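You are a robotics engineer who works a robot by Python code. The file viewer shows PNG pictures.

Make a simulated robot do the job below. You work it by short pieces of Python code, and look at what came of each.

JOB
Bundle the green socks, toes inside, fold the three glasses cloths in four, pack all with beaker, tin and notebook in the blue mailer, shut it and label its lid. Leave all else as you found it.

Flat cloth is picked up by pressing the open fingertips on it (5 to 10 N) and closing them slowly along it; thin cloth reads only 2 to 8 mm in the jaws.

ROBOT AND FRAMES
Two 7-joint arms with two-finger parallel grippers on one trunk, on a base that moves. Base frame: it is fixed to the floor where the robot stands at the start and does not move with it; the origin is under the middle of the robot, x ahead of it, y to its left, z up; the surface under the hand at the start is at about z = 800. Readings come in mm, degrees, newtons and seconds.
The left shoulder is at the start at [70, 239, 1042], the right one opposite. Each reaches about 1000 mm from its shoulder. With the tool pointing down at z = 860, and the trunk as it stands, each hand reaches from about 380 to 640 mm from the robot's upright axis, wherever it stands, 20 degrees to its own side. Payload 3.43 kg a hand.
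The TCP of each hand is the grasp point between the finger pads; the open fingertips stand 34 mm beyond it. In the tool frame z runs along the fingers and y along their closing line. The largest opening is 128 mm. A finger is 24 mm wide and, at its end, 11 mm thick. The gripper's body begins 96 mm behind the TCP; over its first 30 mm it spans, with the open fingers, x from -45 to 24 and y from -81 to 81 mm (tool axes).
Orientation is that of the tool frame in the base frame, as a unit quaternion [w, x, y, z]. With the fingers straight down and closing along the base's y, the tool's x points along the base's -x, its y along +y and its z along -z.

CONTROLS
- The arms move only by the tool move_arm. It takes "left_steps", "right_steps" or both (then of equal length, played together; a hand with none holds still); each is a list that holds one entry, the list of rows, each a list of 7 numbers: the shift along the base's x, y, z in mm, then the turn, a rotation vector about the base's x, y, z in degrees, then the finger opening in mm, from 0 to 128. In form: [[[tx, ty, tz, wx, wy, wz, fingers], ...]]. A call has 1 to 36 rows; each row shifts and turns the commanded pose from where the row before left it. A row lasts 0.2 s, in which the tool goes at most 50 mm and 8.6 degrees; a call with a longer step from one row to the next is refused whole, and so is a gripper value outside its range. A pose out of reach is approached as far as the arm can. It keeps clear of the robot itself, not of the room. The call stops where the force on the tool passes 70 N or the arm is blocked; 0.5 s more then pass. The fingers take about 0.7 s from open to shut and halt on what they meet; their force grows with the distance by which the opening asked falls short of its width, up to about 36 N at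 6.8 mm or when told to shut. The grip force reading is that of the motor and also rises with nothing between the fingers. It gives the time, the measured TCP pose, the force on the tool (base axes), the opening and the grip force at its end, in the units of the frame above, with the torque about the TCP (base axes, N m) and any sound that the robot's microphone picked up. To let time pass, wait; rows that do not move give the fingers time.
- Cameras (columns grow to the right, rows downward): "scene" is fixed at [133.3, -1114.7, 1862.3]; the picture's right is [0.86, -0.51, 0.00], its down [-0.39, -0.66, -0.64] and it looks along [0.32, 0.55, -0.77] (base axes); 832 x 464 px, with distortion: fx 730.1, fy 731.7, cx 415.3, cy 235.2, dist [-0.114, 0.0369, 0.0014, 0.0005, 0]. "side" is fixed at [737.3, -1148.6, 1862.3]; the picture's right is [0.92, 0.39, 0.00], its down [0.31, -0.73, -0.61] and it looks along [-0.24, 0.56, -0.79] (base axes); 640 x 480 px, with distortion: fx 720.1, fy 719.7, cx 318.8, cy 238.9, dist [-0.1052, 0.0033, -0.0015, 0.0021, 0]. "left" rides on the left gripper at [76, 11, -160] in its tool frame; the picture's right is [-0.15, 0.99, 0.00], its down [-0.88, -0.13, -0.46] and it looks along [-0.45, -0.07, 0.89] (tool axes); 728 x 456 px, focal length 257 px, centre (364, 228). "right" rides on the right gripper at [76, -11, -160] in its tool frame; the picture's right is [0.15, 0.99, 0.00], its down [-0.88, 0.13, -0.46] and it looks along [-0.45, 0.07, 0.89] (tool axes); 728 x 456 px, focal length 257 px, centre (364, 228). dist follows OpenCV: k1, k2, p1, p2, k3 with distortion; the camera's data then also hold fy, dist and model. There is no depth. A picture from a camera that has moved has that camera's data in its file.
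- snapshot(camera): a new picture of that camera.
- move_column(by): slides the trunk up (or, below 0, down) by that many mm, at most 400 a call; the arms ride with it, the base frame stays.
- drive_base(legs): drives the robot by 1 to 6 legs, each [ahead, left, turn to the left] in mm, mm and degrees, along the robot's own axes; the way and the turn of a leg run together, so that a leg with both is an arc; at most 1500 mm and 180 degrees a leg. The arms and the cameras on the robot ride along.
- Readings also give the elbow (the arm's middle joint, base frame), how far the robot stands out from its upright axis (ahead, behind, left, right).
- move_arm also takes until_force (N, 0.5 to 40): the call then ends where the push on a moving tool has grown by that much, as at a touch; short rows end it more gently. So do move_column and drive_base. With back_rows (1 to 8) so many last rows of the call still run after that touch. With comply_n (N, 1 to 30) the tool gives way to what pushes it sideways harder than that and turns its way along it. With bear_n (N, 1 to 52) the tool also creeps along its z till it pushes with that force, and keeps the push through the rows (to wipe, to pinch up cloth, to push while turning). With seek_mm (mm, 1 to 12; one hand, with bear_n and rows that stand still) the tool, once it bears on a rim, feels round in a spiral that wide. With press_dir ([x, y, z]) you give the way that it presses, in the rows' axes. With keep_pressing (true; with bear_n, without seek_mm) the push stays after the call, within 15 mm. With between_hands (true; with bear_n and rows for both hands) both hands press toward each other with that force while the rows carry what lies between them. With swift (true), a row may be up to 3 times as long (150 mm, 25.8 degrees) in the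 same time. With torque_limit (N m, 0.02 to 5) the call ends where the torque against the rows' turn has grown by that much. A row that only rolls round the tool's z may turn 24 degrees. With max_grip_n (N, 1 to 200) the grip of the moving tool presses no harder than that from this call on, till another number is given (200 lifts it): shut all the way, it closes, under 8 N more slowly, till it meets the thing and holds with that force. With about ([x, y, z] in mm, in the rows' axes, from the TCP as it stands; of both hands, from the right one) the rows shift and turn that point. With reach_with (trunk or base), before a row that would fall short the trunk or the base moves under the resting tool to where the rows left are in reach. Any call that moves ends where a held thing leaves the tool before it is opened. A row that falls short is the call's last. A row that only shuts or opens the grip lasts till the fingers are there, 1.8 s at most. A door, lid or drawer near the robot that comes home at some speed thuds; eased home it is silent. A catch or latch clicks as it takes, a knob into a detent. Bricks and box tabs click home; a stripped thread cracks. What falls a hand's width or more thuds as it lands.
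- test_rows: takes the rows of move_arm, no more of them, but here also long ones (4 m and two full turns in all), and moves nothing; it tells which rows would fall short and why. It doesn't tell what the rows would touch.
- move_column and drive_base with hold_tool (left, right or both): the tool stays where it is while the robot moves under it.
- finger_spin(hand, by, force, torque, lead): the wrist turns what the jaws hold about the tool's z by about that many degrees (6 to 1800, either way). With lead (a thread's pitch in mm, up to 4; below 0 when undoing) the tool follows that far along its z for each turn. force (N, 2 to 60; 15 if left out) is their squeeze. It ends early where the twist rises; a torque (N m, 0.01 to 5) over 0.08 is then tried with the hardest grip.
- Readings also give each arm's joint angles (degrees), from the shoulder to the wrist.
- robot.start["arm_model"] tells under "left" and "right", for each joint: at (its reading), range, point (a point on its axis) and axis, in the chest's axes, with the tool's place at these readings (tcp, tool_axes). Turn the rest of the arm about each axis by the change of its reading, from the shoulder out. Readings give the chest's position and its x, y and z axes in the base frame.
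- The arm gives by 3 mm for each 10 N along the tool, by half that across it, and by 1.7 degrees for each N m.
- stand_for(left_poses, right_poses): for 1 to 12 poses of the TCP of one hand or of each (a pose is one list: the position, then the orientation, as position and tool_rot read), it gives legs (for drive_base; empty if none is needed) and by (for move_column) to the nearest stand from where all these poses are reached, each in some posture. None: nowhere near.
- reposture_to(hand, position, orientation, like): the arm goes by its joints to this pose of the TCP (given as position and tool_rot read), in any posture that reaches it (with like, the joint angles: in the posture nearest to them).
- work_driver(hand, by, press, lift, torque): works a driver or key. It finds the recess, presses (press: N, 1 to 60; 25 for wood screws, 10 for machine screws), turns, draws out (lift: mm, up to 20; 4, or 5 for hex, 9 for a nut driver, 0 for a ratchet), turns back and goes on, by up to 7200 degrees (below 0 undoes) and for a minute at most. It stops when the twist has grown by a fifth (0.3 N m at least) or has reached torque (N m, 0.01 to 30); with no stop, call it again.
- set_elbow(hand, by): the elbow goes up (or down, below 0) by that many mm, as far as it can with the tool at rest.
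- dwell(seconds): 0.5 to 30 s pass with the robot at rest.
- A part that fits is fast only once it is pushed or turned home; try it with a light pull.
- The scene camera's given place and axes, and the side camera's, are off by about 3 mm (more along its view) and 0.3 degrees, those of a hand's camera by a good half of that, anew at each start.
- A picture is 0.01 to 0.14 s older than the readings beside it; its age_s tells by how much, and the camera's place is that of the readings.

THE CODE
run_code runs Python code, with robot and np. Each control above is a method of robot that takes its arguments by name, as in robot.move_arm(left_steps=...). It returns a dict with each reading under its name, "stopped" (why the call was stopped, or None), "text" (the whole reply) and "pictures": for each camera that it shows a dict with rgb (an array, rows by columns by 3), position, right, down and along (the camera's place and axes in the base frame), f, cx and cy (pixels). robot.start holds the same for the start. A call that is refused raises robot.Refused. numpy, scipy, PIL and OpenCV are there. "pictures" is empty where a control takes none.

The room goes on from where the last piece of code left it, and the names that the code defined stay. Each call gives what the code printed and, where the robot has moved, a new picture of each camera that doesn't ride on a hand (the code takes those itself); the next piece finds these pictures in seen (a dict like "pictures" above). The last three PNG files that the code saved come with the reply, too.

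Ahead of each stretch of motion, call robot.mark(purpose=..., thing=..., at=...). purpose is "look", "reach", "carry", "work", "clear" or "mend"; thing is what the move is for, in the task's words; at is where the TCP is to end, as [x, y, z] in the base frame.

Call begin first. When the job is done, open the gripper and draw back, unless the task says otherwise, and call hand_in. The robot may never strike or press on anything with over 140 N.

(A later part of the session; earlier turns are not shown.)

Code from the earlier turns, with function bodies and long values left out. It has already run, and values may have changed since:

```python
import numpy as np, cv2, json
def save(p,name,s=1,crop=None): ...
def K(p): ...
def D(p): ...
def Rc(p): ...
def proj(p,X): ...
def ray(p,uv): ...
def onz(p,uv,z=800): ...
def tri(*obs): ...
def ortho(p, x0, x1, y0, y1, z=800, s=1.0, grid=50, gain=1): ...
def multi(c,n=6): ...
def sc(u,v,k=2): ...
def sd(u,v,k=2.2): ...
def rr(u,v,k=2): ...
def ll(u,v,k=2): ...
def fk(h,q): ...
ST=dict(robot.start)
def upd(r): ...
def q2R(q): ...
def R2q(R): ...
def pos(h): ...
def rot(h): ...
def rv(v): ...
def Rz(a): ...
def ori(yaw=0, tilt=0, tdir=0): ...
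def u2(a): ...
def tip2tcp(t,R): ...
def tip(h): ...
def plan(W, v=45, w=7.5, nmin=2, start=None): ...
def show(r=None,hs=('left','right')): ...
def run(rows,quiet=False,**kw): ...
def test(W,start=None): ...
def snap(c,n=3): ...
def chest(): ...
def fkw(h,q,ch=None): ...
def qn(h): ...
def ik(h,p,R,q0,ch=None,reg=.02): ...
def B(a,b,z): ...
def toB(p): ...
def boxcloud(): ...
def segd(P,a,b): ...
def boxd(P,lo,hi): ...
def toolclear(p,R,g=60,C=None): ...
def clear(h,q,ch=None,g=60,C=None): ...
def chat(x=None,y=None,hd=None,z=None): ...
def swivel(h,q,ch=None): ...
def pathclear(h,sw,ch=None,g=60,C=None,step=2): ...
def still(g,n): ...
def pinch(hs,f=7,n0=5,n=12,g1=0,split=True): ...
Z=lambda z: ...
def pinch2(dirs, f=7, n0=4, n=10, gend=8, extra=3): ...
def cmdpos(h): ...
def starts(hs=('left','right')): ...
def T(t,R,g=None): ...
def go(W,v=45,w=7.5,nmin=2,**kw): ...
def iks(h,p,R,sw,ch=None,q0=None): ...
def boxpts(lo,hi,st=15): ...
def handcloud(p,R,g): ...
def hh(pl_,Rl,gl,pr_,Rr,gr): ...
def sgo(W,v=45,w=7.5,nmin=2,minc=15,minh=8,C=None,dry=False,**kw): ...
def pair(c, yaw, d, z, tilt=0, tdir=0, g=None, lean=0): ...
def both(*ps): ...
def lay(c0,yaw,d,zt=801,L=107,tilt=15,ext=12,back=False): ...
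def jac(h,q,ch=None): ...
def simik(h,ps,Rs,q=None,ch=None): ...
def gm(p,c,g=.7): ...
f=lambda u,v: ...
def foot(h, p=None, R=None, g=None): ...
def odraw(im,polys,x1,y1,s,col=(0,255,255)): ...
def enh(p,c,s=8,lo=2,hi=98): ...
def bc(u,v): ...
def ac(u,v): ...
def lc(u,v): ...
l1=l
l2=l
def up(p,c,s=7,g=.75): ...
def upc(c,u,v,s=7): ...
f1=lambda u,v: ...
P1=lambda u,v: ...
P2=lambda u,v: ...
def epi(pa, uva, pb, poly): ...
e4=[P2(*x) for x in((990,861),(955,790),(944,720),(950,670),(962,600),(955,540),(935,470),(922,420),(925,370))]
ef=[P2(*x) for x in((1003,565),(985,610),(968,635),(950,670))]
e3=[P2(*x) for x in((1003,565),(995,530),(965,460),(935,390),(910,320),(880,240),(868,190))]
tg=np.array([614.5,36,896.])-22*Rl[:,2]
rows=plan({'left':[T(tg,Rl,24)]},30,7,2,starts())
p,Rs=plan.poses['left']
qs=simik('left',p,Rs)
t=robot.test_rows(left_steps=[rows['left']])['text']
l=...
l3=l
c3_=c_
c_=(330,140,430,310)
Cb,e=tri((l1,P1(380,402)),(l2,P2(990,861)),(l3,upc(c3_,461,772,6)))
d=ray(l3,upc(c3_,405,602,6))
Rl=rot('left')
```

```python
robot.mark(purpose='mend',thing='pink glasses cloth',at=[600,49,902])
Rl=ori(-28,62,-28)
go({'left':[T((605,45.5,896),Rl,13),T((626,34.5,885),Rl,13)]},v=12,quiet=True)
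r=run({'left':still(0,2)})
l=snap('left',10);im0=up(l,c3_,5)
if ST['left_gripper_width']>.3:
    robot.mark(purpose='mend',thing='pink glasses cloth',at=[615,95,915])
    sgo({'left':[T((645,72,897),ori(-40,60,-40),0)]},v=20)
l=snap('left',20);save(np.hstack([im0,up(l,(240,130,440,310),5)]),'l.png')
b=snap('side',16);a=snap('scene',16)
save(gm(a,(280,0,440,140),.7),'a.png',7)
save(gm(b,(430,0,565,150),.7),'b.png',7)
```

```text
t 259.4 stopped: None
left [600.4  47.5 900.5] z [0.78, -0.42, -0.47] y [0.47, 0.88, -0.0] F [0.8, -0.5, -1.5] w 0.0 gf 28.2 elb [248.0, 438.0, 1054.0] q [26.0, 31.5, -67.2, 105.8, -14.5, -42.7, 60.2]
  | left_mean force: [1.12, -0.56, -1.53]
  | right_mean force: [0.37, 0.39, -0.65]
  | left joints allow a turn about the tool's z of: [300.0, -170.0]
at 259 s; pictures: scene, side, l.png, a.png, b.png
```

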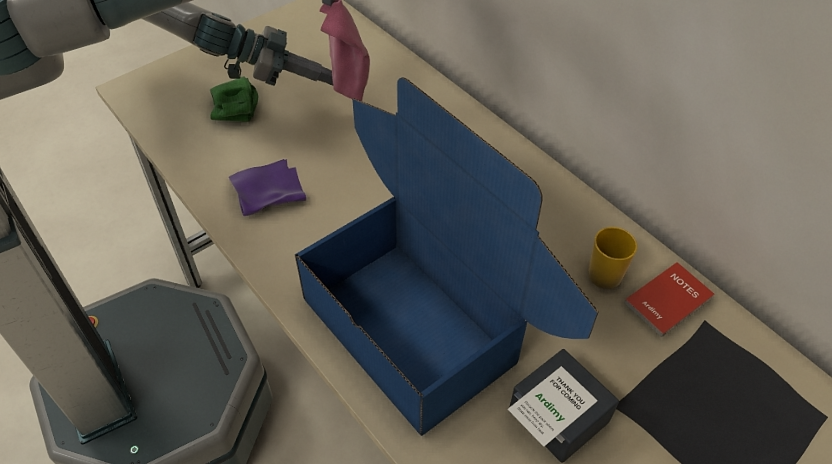

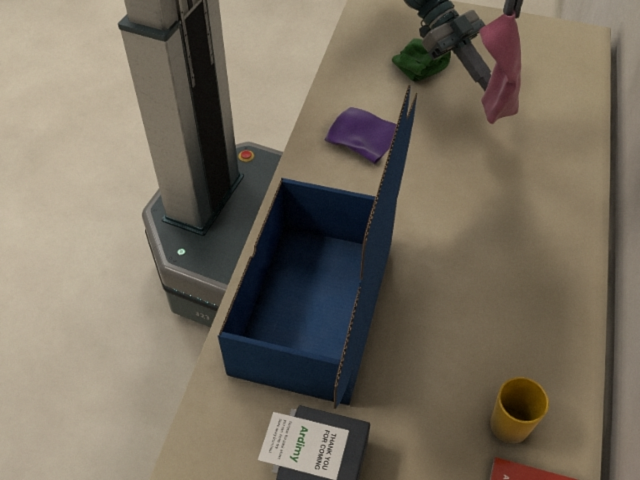

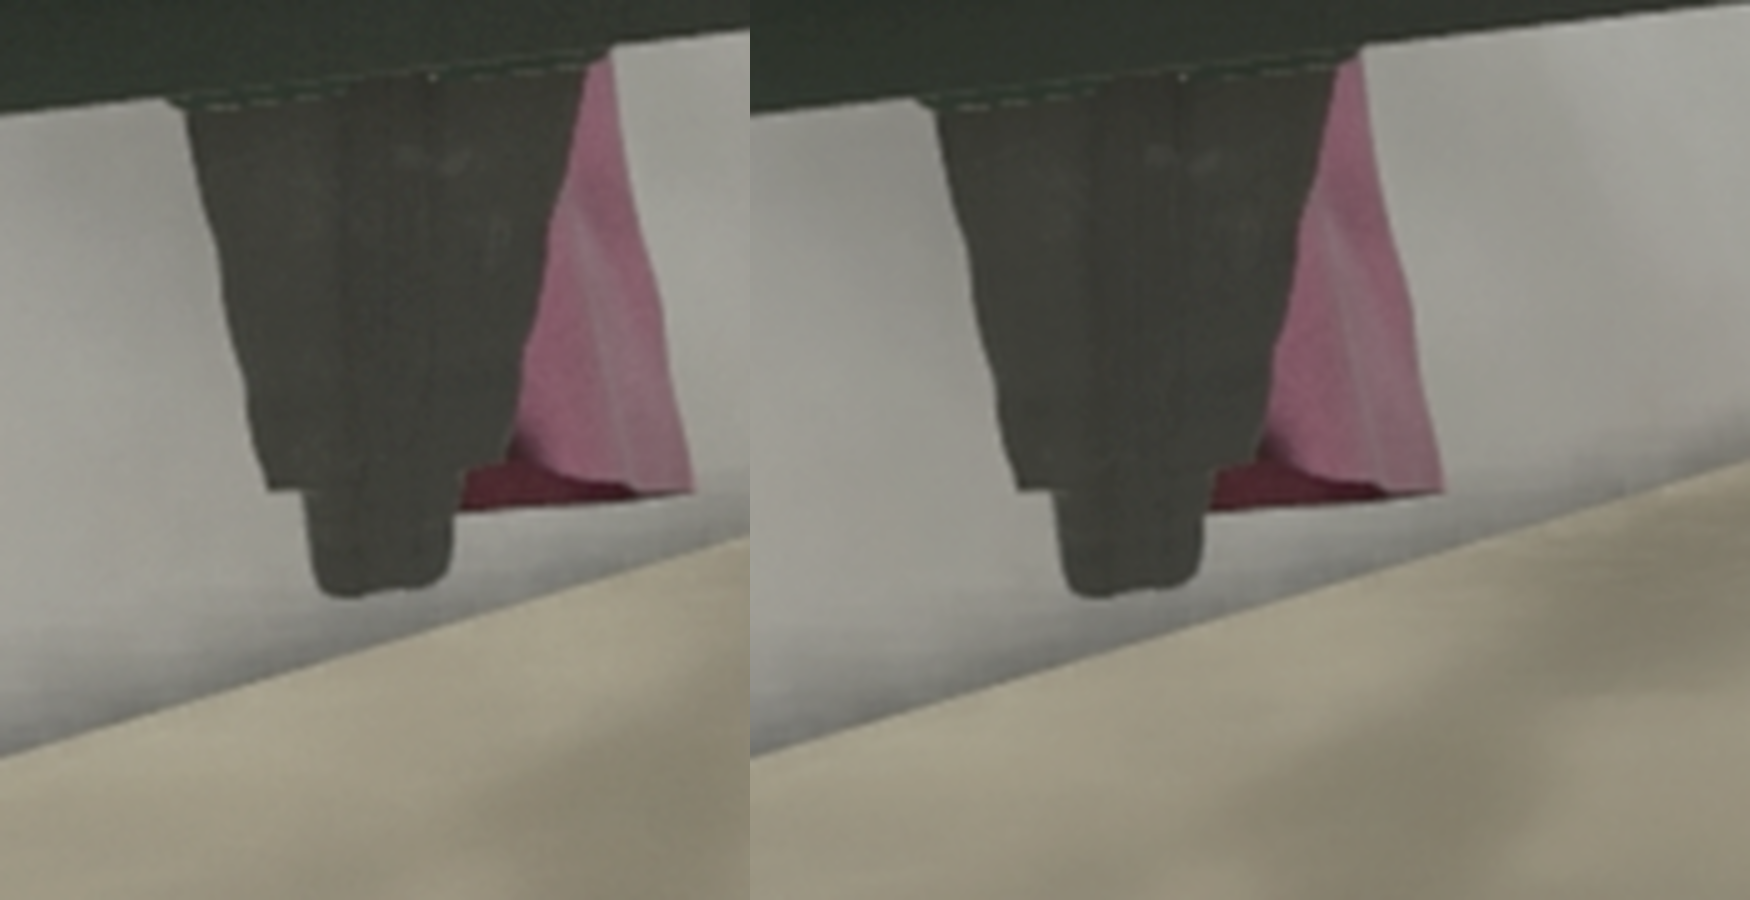

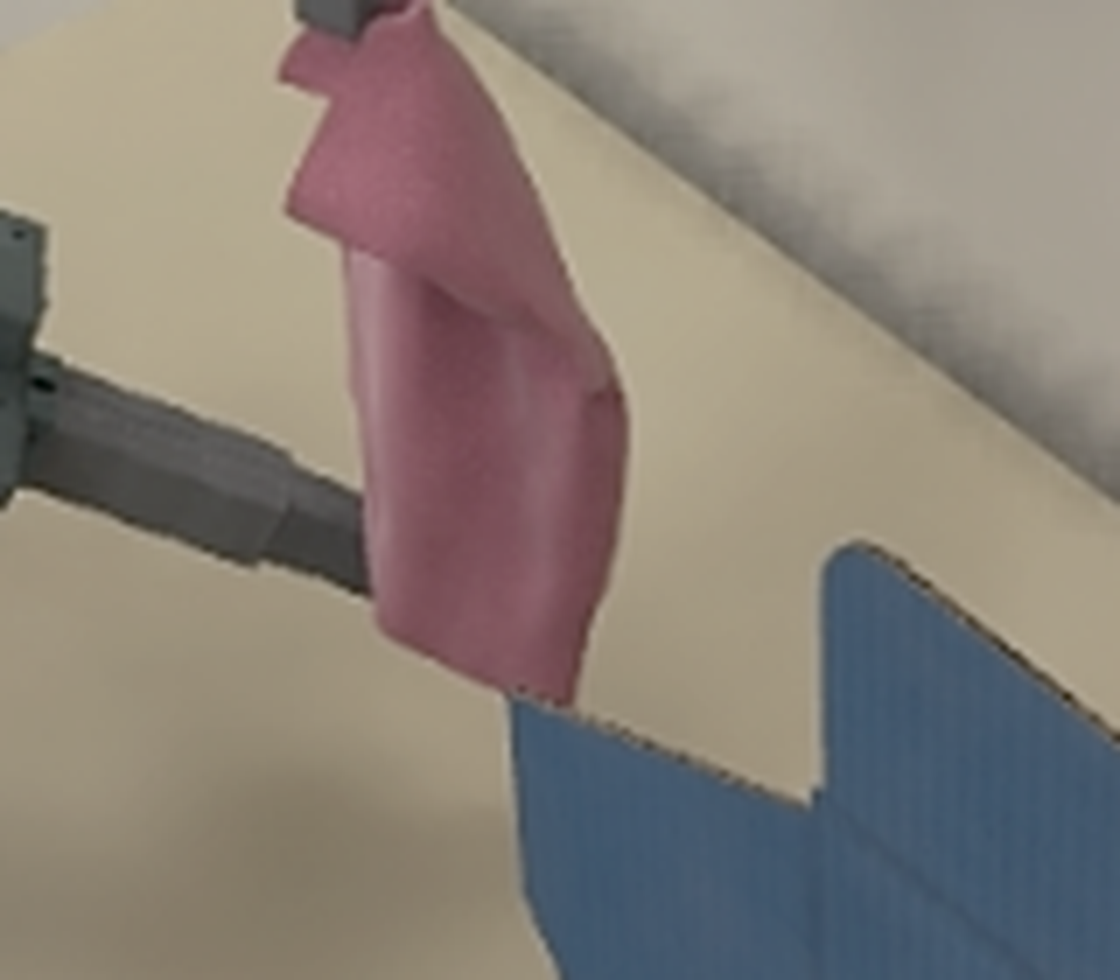

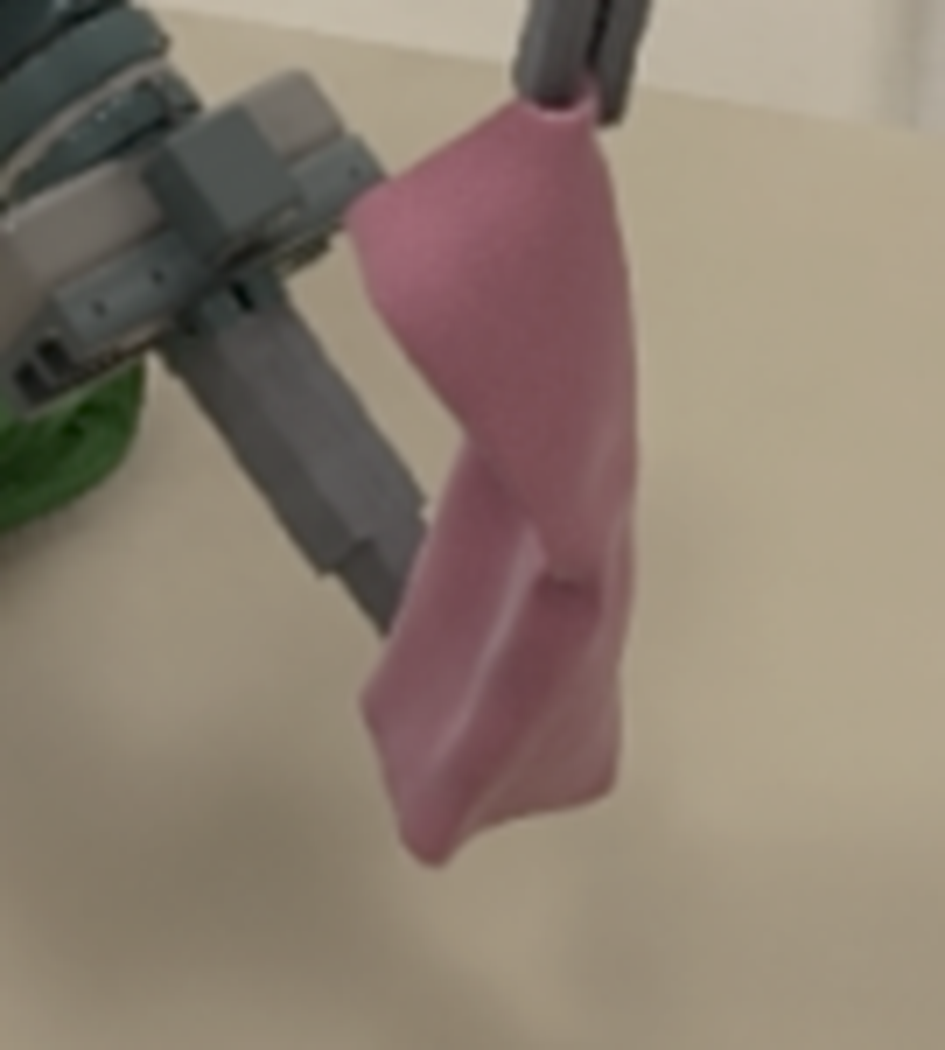

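```python
W={'left':[T((575,75,905),ori(-32,55,-32),20),T((540,230,915),ori(-55,35,-45),50),T((560,275,895),ori(-70,25,-65),60),T((570,250,880),ori(-75,20,-75),60),T((575,215,870),ori(-75,18,-75),60),T((578,200,865),ori(-75,16,-75),60)],
   'right':[T((620,25,1083),ori(122),0),T((605,120,1045),ori(150),0),T((597,140,1008),ori(165),0),T((592,70,988),ori(165,6,90),0),T((587,-10,930),ori(165,12,90),0),T((585,-50,875),ori(165,16,90),0)]}
print(sgo(W,v=36,dry=True))
pathclear('right',5)
```

```text
left sw -31 min ('body', 263) row 0 of 19 maxerr 0.0 qend [ 34.5  36.9 -47.4  98.   57.7 -83.  -32.9]
right sw 12 min ('fore', -2) row 19 of 19 maxerr 0.0 qend [  75.7   26.3 -109.2   91.4   82.1  -50.3  -98.2]
hands (('body', 102), 10)
False
right sw 5 min ('fore', -11) row 19 of 20 maxerr 0.0 qend [  70.8   27.5 -101.5   91.4   78.4  -55.8  -99.4]
at 259 s; pictures: scene, side
```

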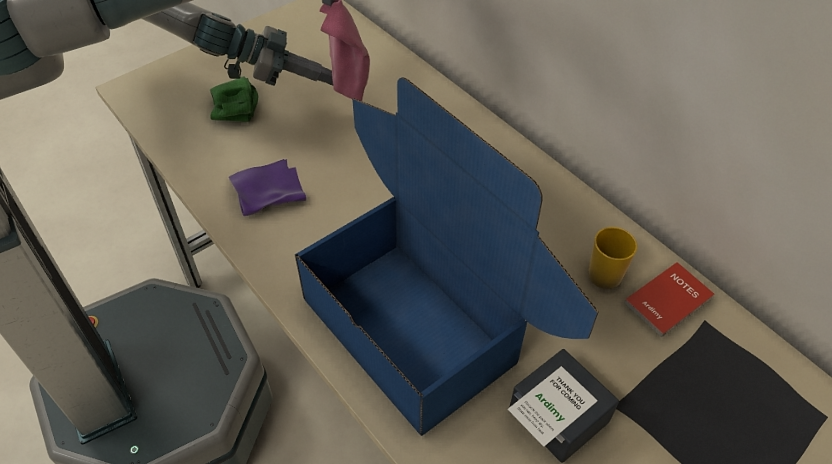

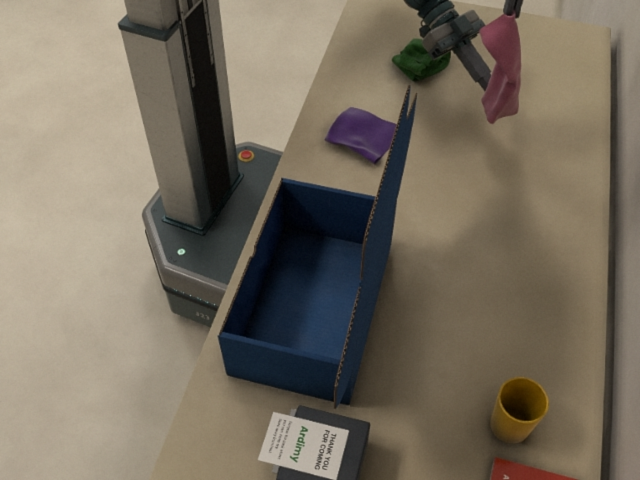

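```python
W={'left':[T((575,85,905),ori(-32,55,-32),20),T((545,290,915),ori(-55,35,-45),50),T((560,335,895),ori(-70,25,-65),60),T((570,310,880),ori(-75,20,-75),60),T((575,280,870),ori(-75,18,-75),60),T((578,262,865),ori(-75,16,-75),60)],
   'right':[T((620,30,1083),ori(122),0),T((605,175,1048),ori(150),0),T((597,200,1008),ori(165),0),T((592,130,988),ori(165,3,90),0),T((587,50,930),ori(165,6,90),0),T((585,10,875),ori(165,8,90),0)]}
ok=sgo(W,v=36,dry=True)
pathclear('right',5)
if ok:
    robot.mark(purpose='mend',thing='pink glasses cloth',at=[585,5,909])
    sgo(W,v=36)
    l=snap('left',16); r=snap('right',16); b=snap('side',16)
    save(gm(l,(220,100,500,310),.7),'l.png',4.5)
    save(gm(r,(240,40,600,310),.8),'r.png',3.5)
    save(gm(b,(430,20,565,170),.7),'b.png',7)
```

```text
left sw -31 min ('body', 263) row 0 of 20 maxerr 0.0 qend [ 30.6  40.4 -40.   96.5  59.6 -84.  -40.7]
right sw 12 min ('fore', 53) row 20 of 20 maxerr 0.0 qend [  77.3   14.5 -110.8   85.9   80.7  -57.7  -89.9]
hands (('body', 93), 12)
right sw 5 min ('fore', 37) row 20 of 21 maxerr 0.0 qend [  73.1   15.8 -104.    85.9   76.5  -63.   -91.1]
left sw -31 min ('body', 263) row 0 of 20 maxerr 0.0 qend [ 30.6  40.4 -40.   96.5  59.6 -84.  -40.7]
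right sw 12 min ('fore', 53) row 20 of 20 maxerr 0.0 qend [  77.3   14.5 -110.8   85.9   80.7  -57.7  -89.9]
hands (('body', 93), 12)
t 264.0 stopped: None
left [576.3 271.6 897.2] z [0.07, -0.27, -0.96] y [0.97, 0.26, -0.0] F [0.1, -0.2, -0.2] w 60.1 gf 0.1 elb [356.0, 546.0, 1299.0] q [74.0, 49.7, -109.0, 96.9, 82.2, -46.2, -26.7]
right [584.8   5.4 908.5] z [0.0, 0.14, -0.99] y [-0.26, -0.96, -0.13] F [0.4, 0.7, 0.1] w 2.5 gf 36.2 elb [478.0, -320.0, 1284.0] q [76.6, 14.9, -109.4, 86.8, 79.0, -59.1, -89.1]
  | left joints allow a turn about the tool's z of: [140.0, -200.0]
  | right joints allow a turn about the tool's z of: [270.0, -80.0]
at 264 s; pictures: scene, side, l.png, r.png, b.png
```

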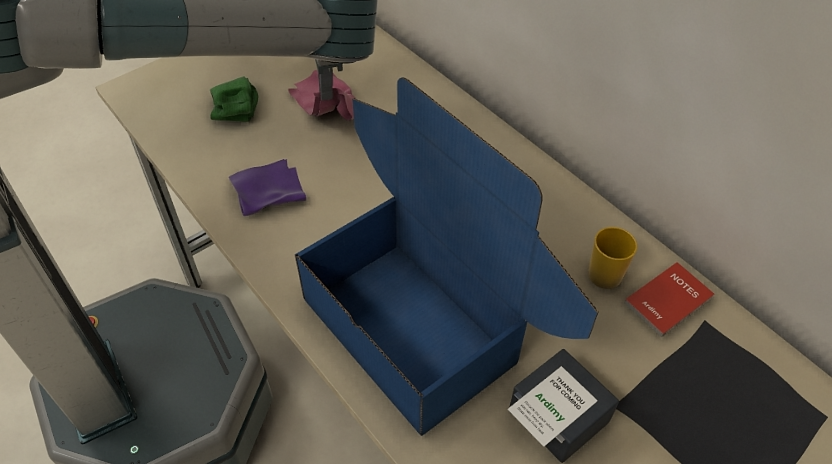

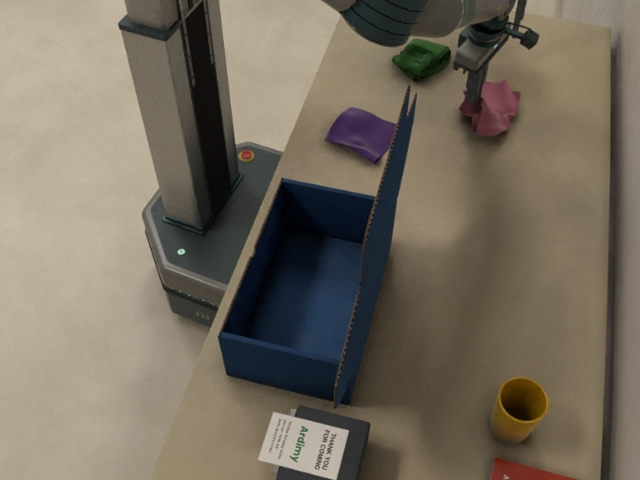

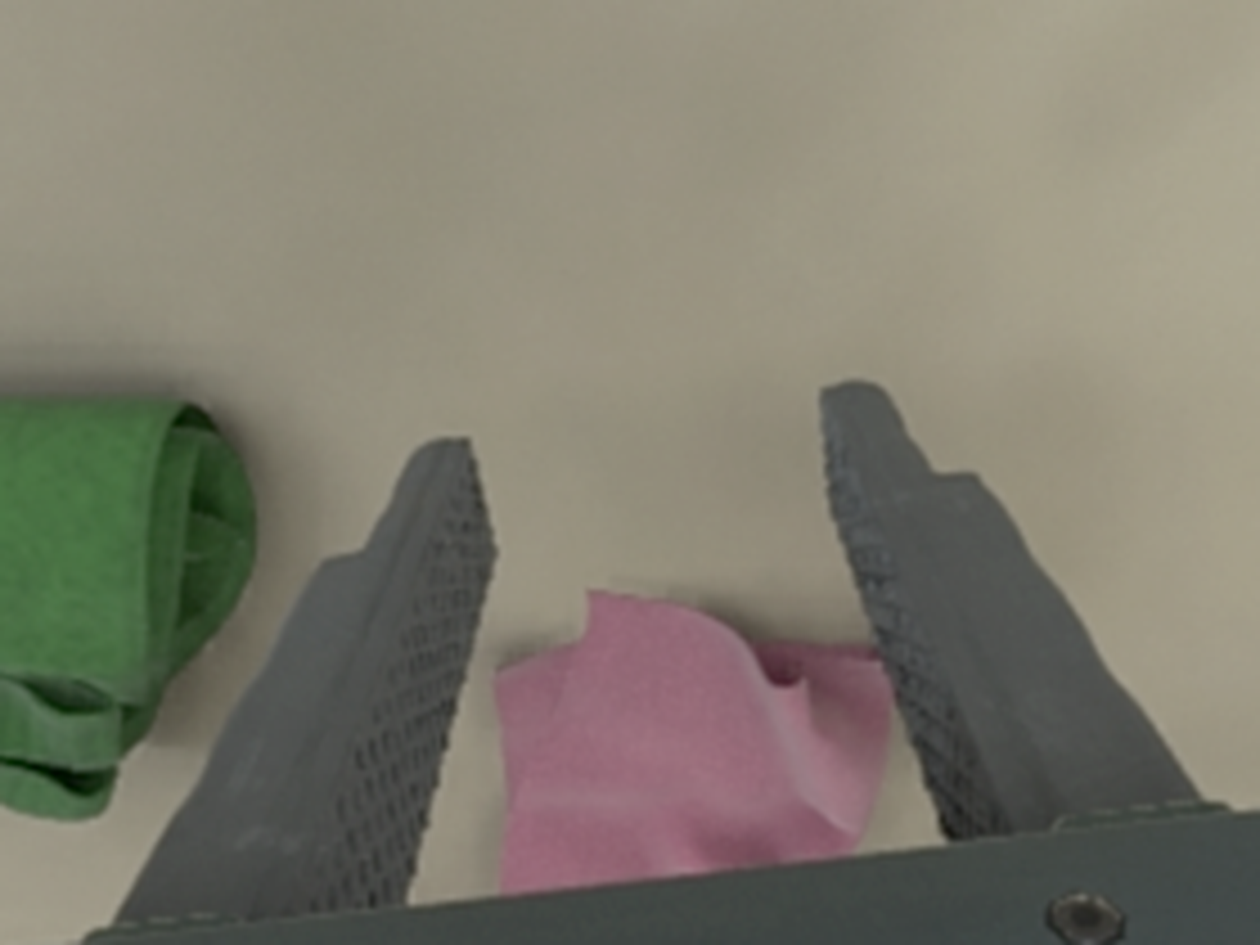

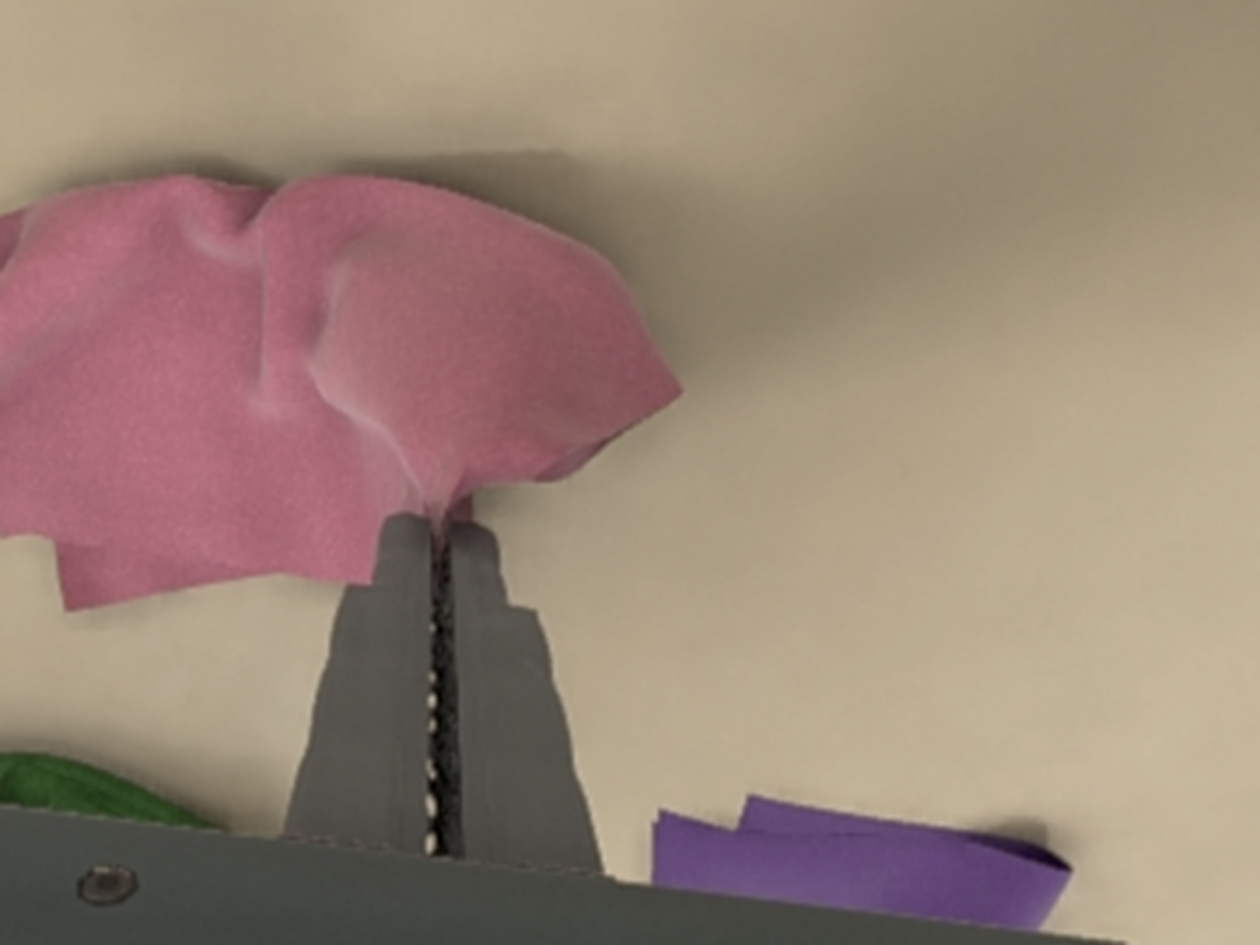

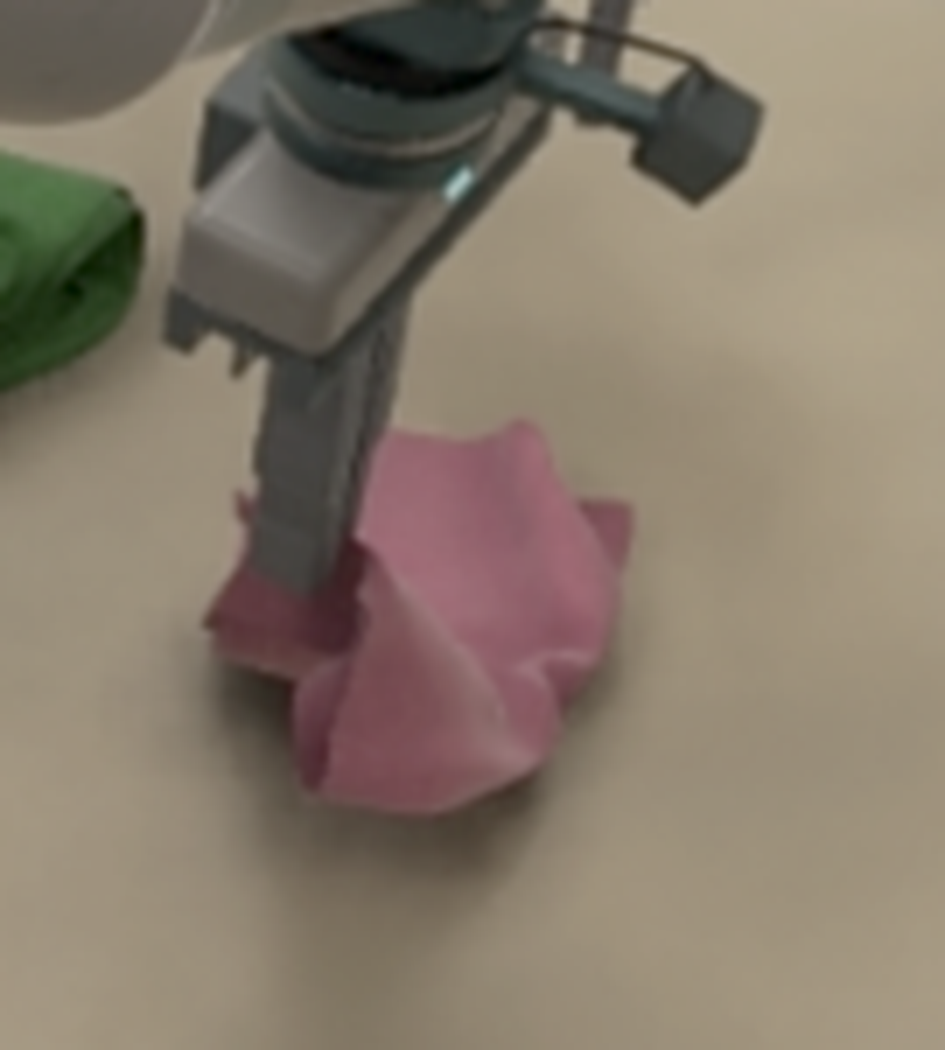

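```python
l=snap('left',24); r=snap('right',24)
save(ortho(l,520,740,-60,220,z=803,s=4.5,grid=20,gain=1.2),'l.png')
save(ortho(r,520,740,-60,220,z=803,s=4.5,grid=20,gain=1.),'r.png')
```

```text
at 264 s; pictures: l.png, r.png
```

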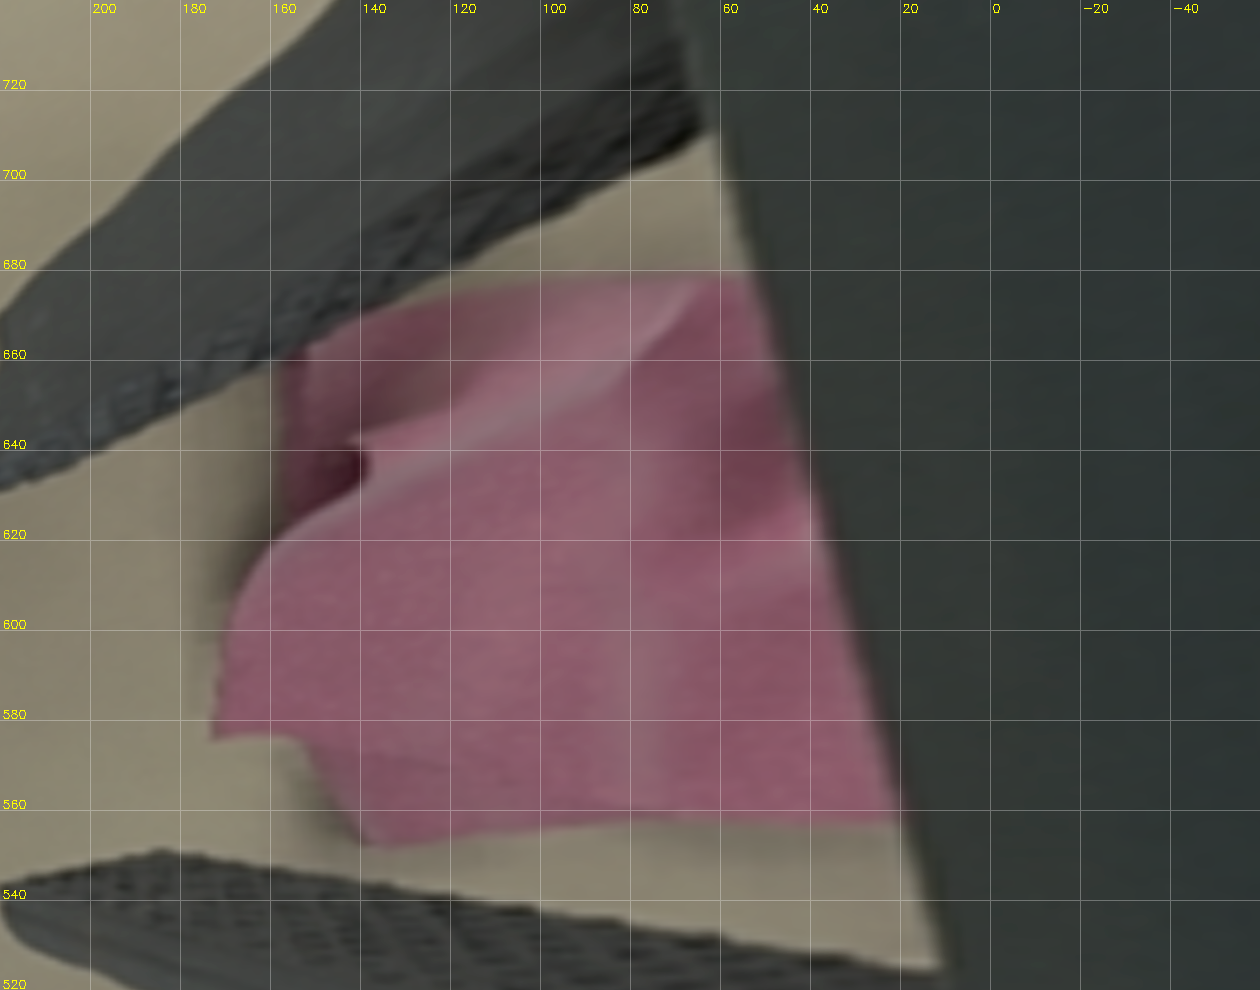

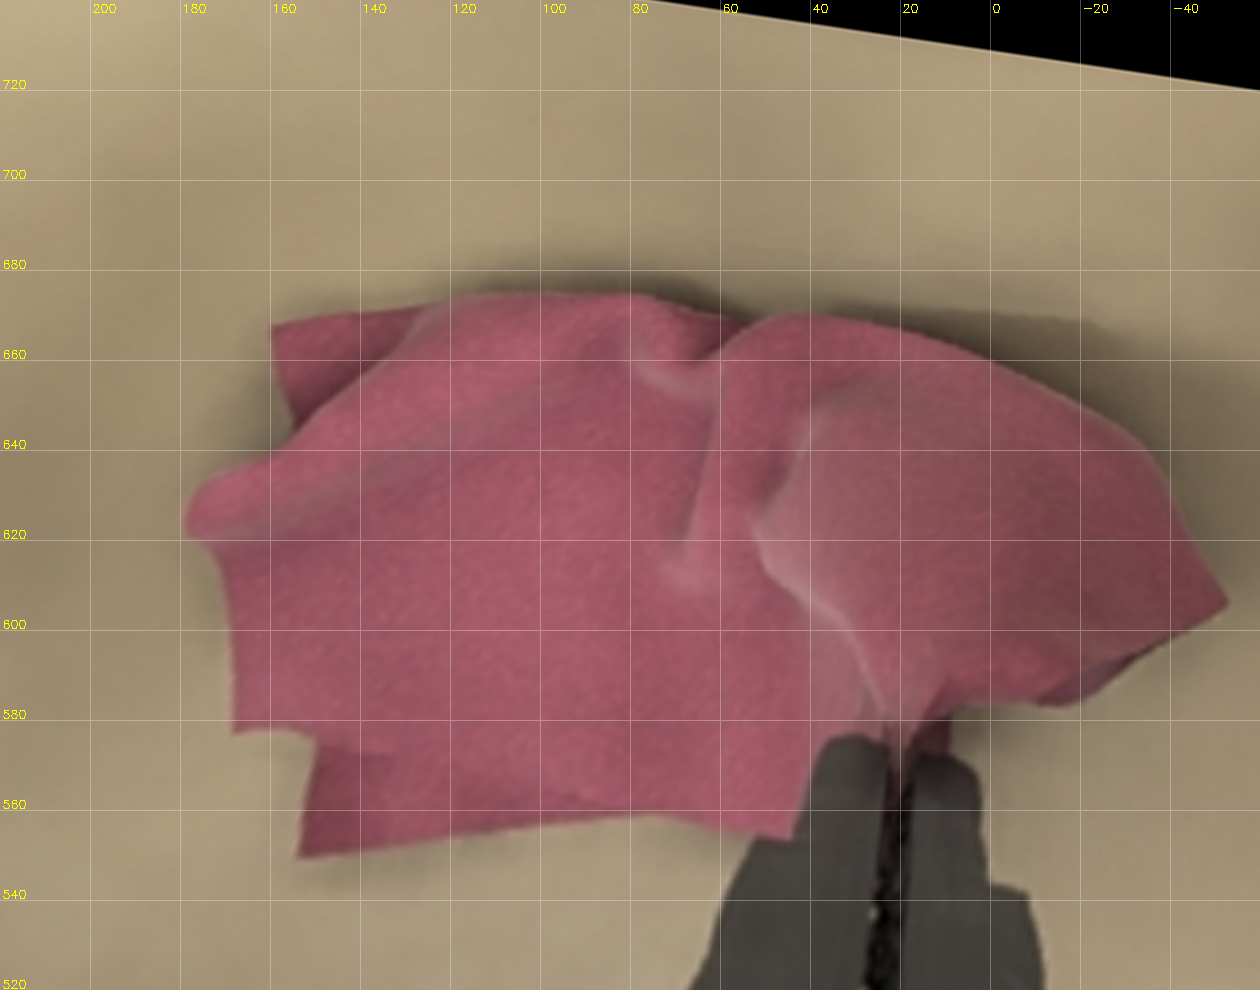

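```python
W={'left':[T((580,225,858),ori(-78,14,-80),50),T((582,195,845),ori(-80,10,-80),44)],
   'right':[T((578,-20,868),ori(180,4,90),0),T((570,-48,848),ori(195,0,90),0)]}
ok=sgo(W,v=25,dry=True);pathclear('right',5)
if ok:
    robot.mark(purpose='mend',thing='pink glasses cloth',at=[570,-48,882])
    sgo(W,v=25)
    l=snap('left',16); r=snap('right',16); b=snap('side',16)
    save(ortho(l,520,740,-100,200,z=803,s=4,grid=20,gain=1.2),'l.png')
    save(ortho(r,520,740,-100,200,z=803,s=4,grid=20,gain=1.),'r.png')
    save(gm(b,(430,40,565,190),.7),'b.png',7)
```

```text
left sw 17 min ('body', 414) row 6 of 6 maxerr 0.0 qend [  75.2   37.8 -112.6   93.8   77.9  -50.6  -19.5]
right sw 11 min ('fore', 31) row 6 of 6 maxerr 0.0 qend [  74.1   17.4 -110.1   88.1   74.1  -65.2 -118.1]
hands (('body', 129), 6)
right sw 5 min ('fore', 23) row 6 of 7 maxerr 0.0 qend [  70.6   18.4 -104.7   88.1   71.1  -69.3 -119.4]
left sw 17 min ('body', 414) row 6 of 6 maxerr 0.0 qend [  75.2   37.8 -112.6   93.8   77.9  -50.6  -19.5]
right sw 11 min ('fore', 31) row 6 of 6 maxerr 0.0 qend [  74.1   17.4 -110.1   88.1   74.1  -65.2 -118.1]
hands (('body', 129), 6)
t 265.9 stopped: None
left [580.5 200.  878.5] z [0.03, -0.17, -0.98] y [0.99, 0.17, 0.01] F [-0.4, 0.3, -0.3] w 44.1 gf 0.1 elb [406.0, 484.0, 1282.0] q [73.8, 38.8, -110.1, 94.9, 76.1, -52.1, -19.3]
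right [570.  -48.2 882.1] z [-0.0, 0.0, -1.0] y [0.26, -0.97, -0.0] F [0.6, 0.7, -0.2] w 2.5 gf 36.1 elb [478.0, -328.0, 1291.0] q [78.3, 15.8, -116.3, 88.8, 77.8, -60.7, -116.2]
  | left joints allow a turn about the tool's z of: [150.0, -200.0]
  | right joints allow a turn about the tool's z of: [340.0, -50.0]
at 266 s; pictures: scene, side, l.png, r.png, b.png
```

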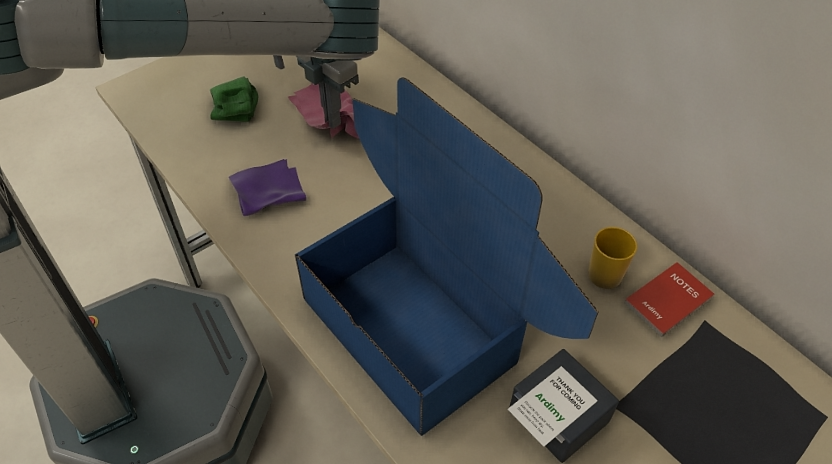

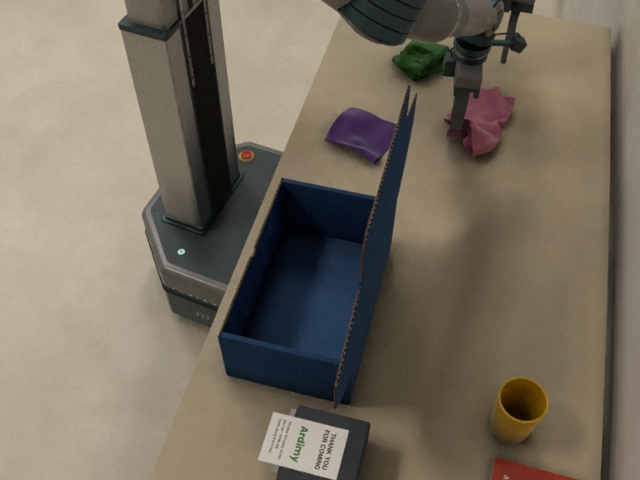

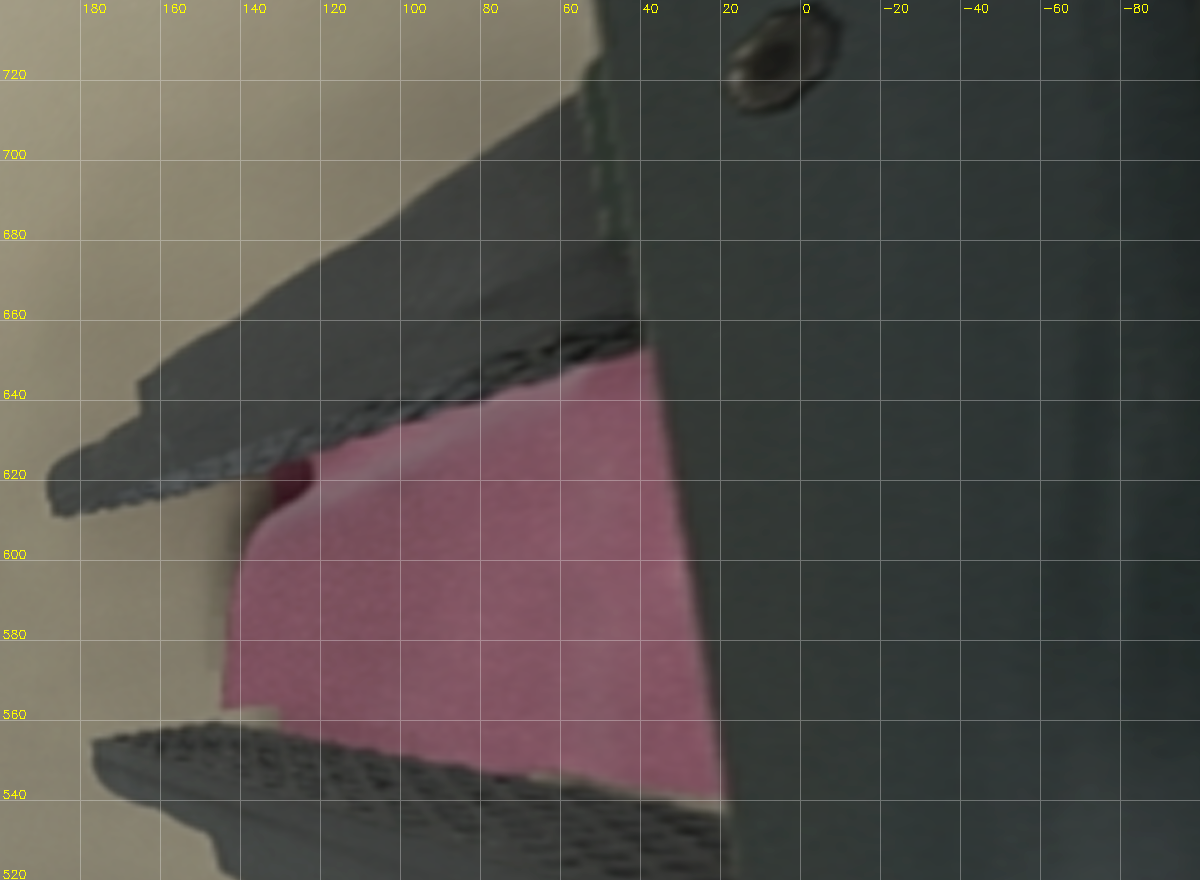

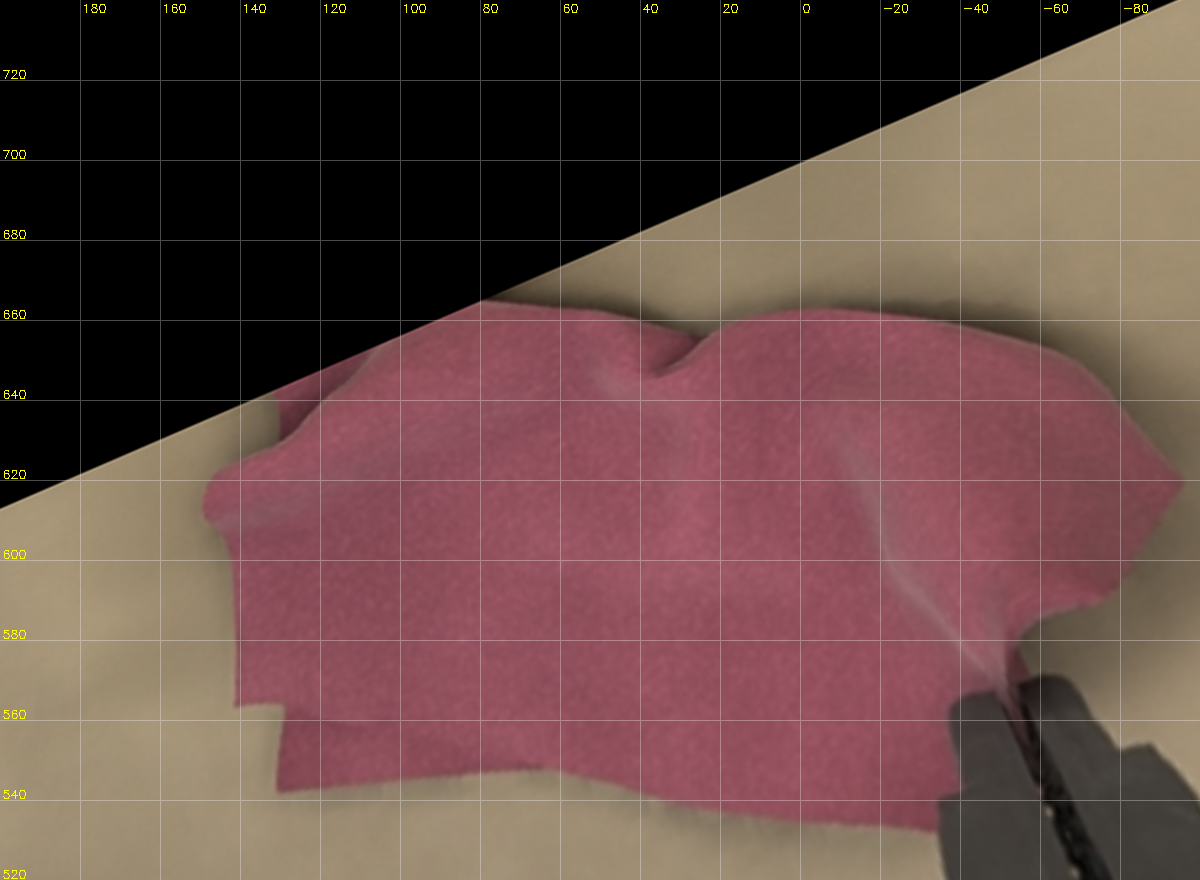

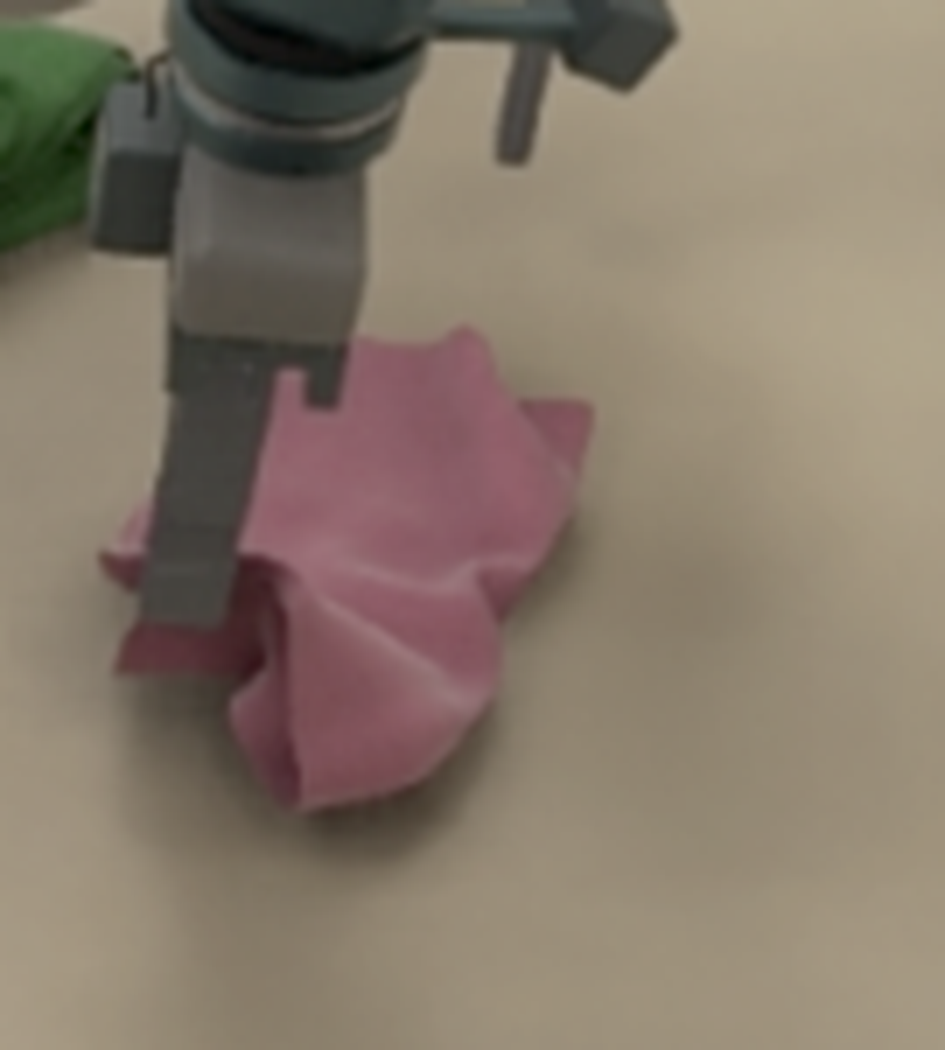

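```python
robot.mark(purpose='clear',thing='pink glasses cloth',at=[585,-55,925])
run({'right':[[-2,0,-4,0,0,0,14.],[-2,0,-3,0,0,0,30.],[0,0,0,0,0,0,44.]]},quiet=True)
sgo({'right':[T((575,-50,868),ori(188),44),T((598,-50,888),ori(170),44)]},v=25)
l=snap('left',16); r=snap('right',16); b=snap('side',16);a=snap('scene',16)
save(ortho(r,500,740,-140,180,z=803,s=4,grid=20,gain=1.),'r.png')
save(gm(b,(430,40,565,190),.7),'b.png',7)
```

```text
right sw 17 min ('fore', 43) row 0 of 5 maxerr 0.0 qend [  81.4   16.2 -114.3   86.7   82.4  -62.9  -95.9]
hands (('body', 128), 0)
t 268.3 stopped: None
right [597.8 -50.6 922.3] z [0.0, -0.0, -1.0] y [-0.17, -0.98, -0.0] F [0.0, 0.4, -0.1] w 43.5 gf 0.1 elb [480.0, -336.0, 1307.0] q [80.1, 17.0, -111.8, 87.7, 80.2, -65.1, -95.2]
  | right joints allow a turn about the tool's z of: [310.0, -70.0]
at 268 s; pictures: scene, side, r.png, b.png
```

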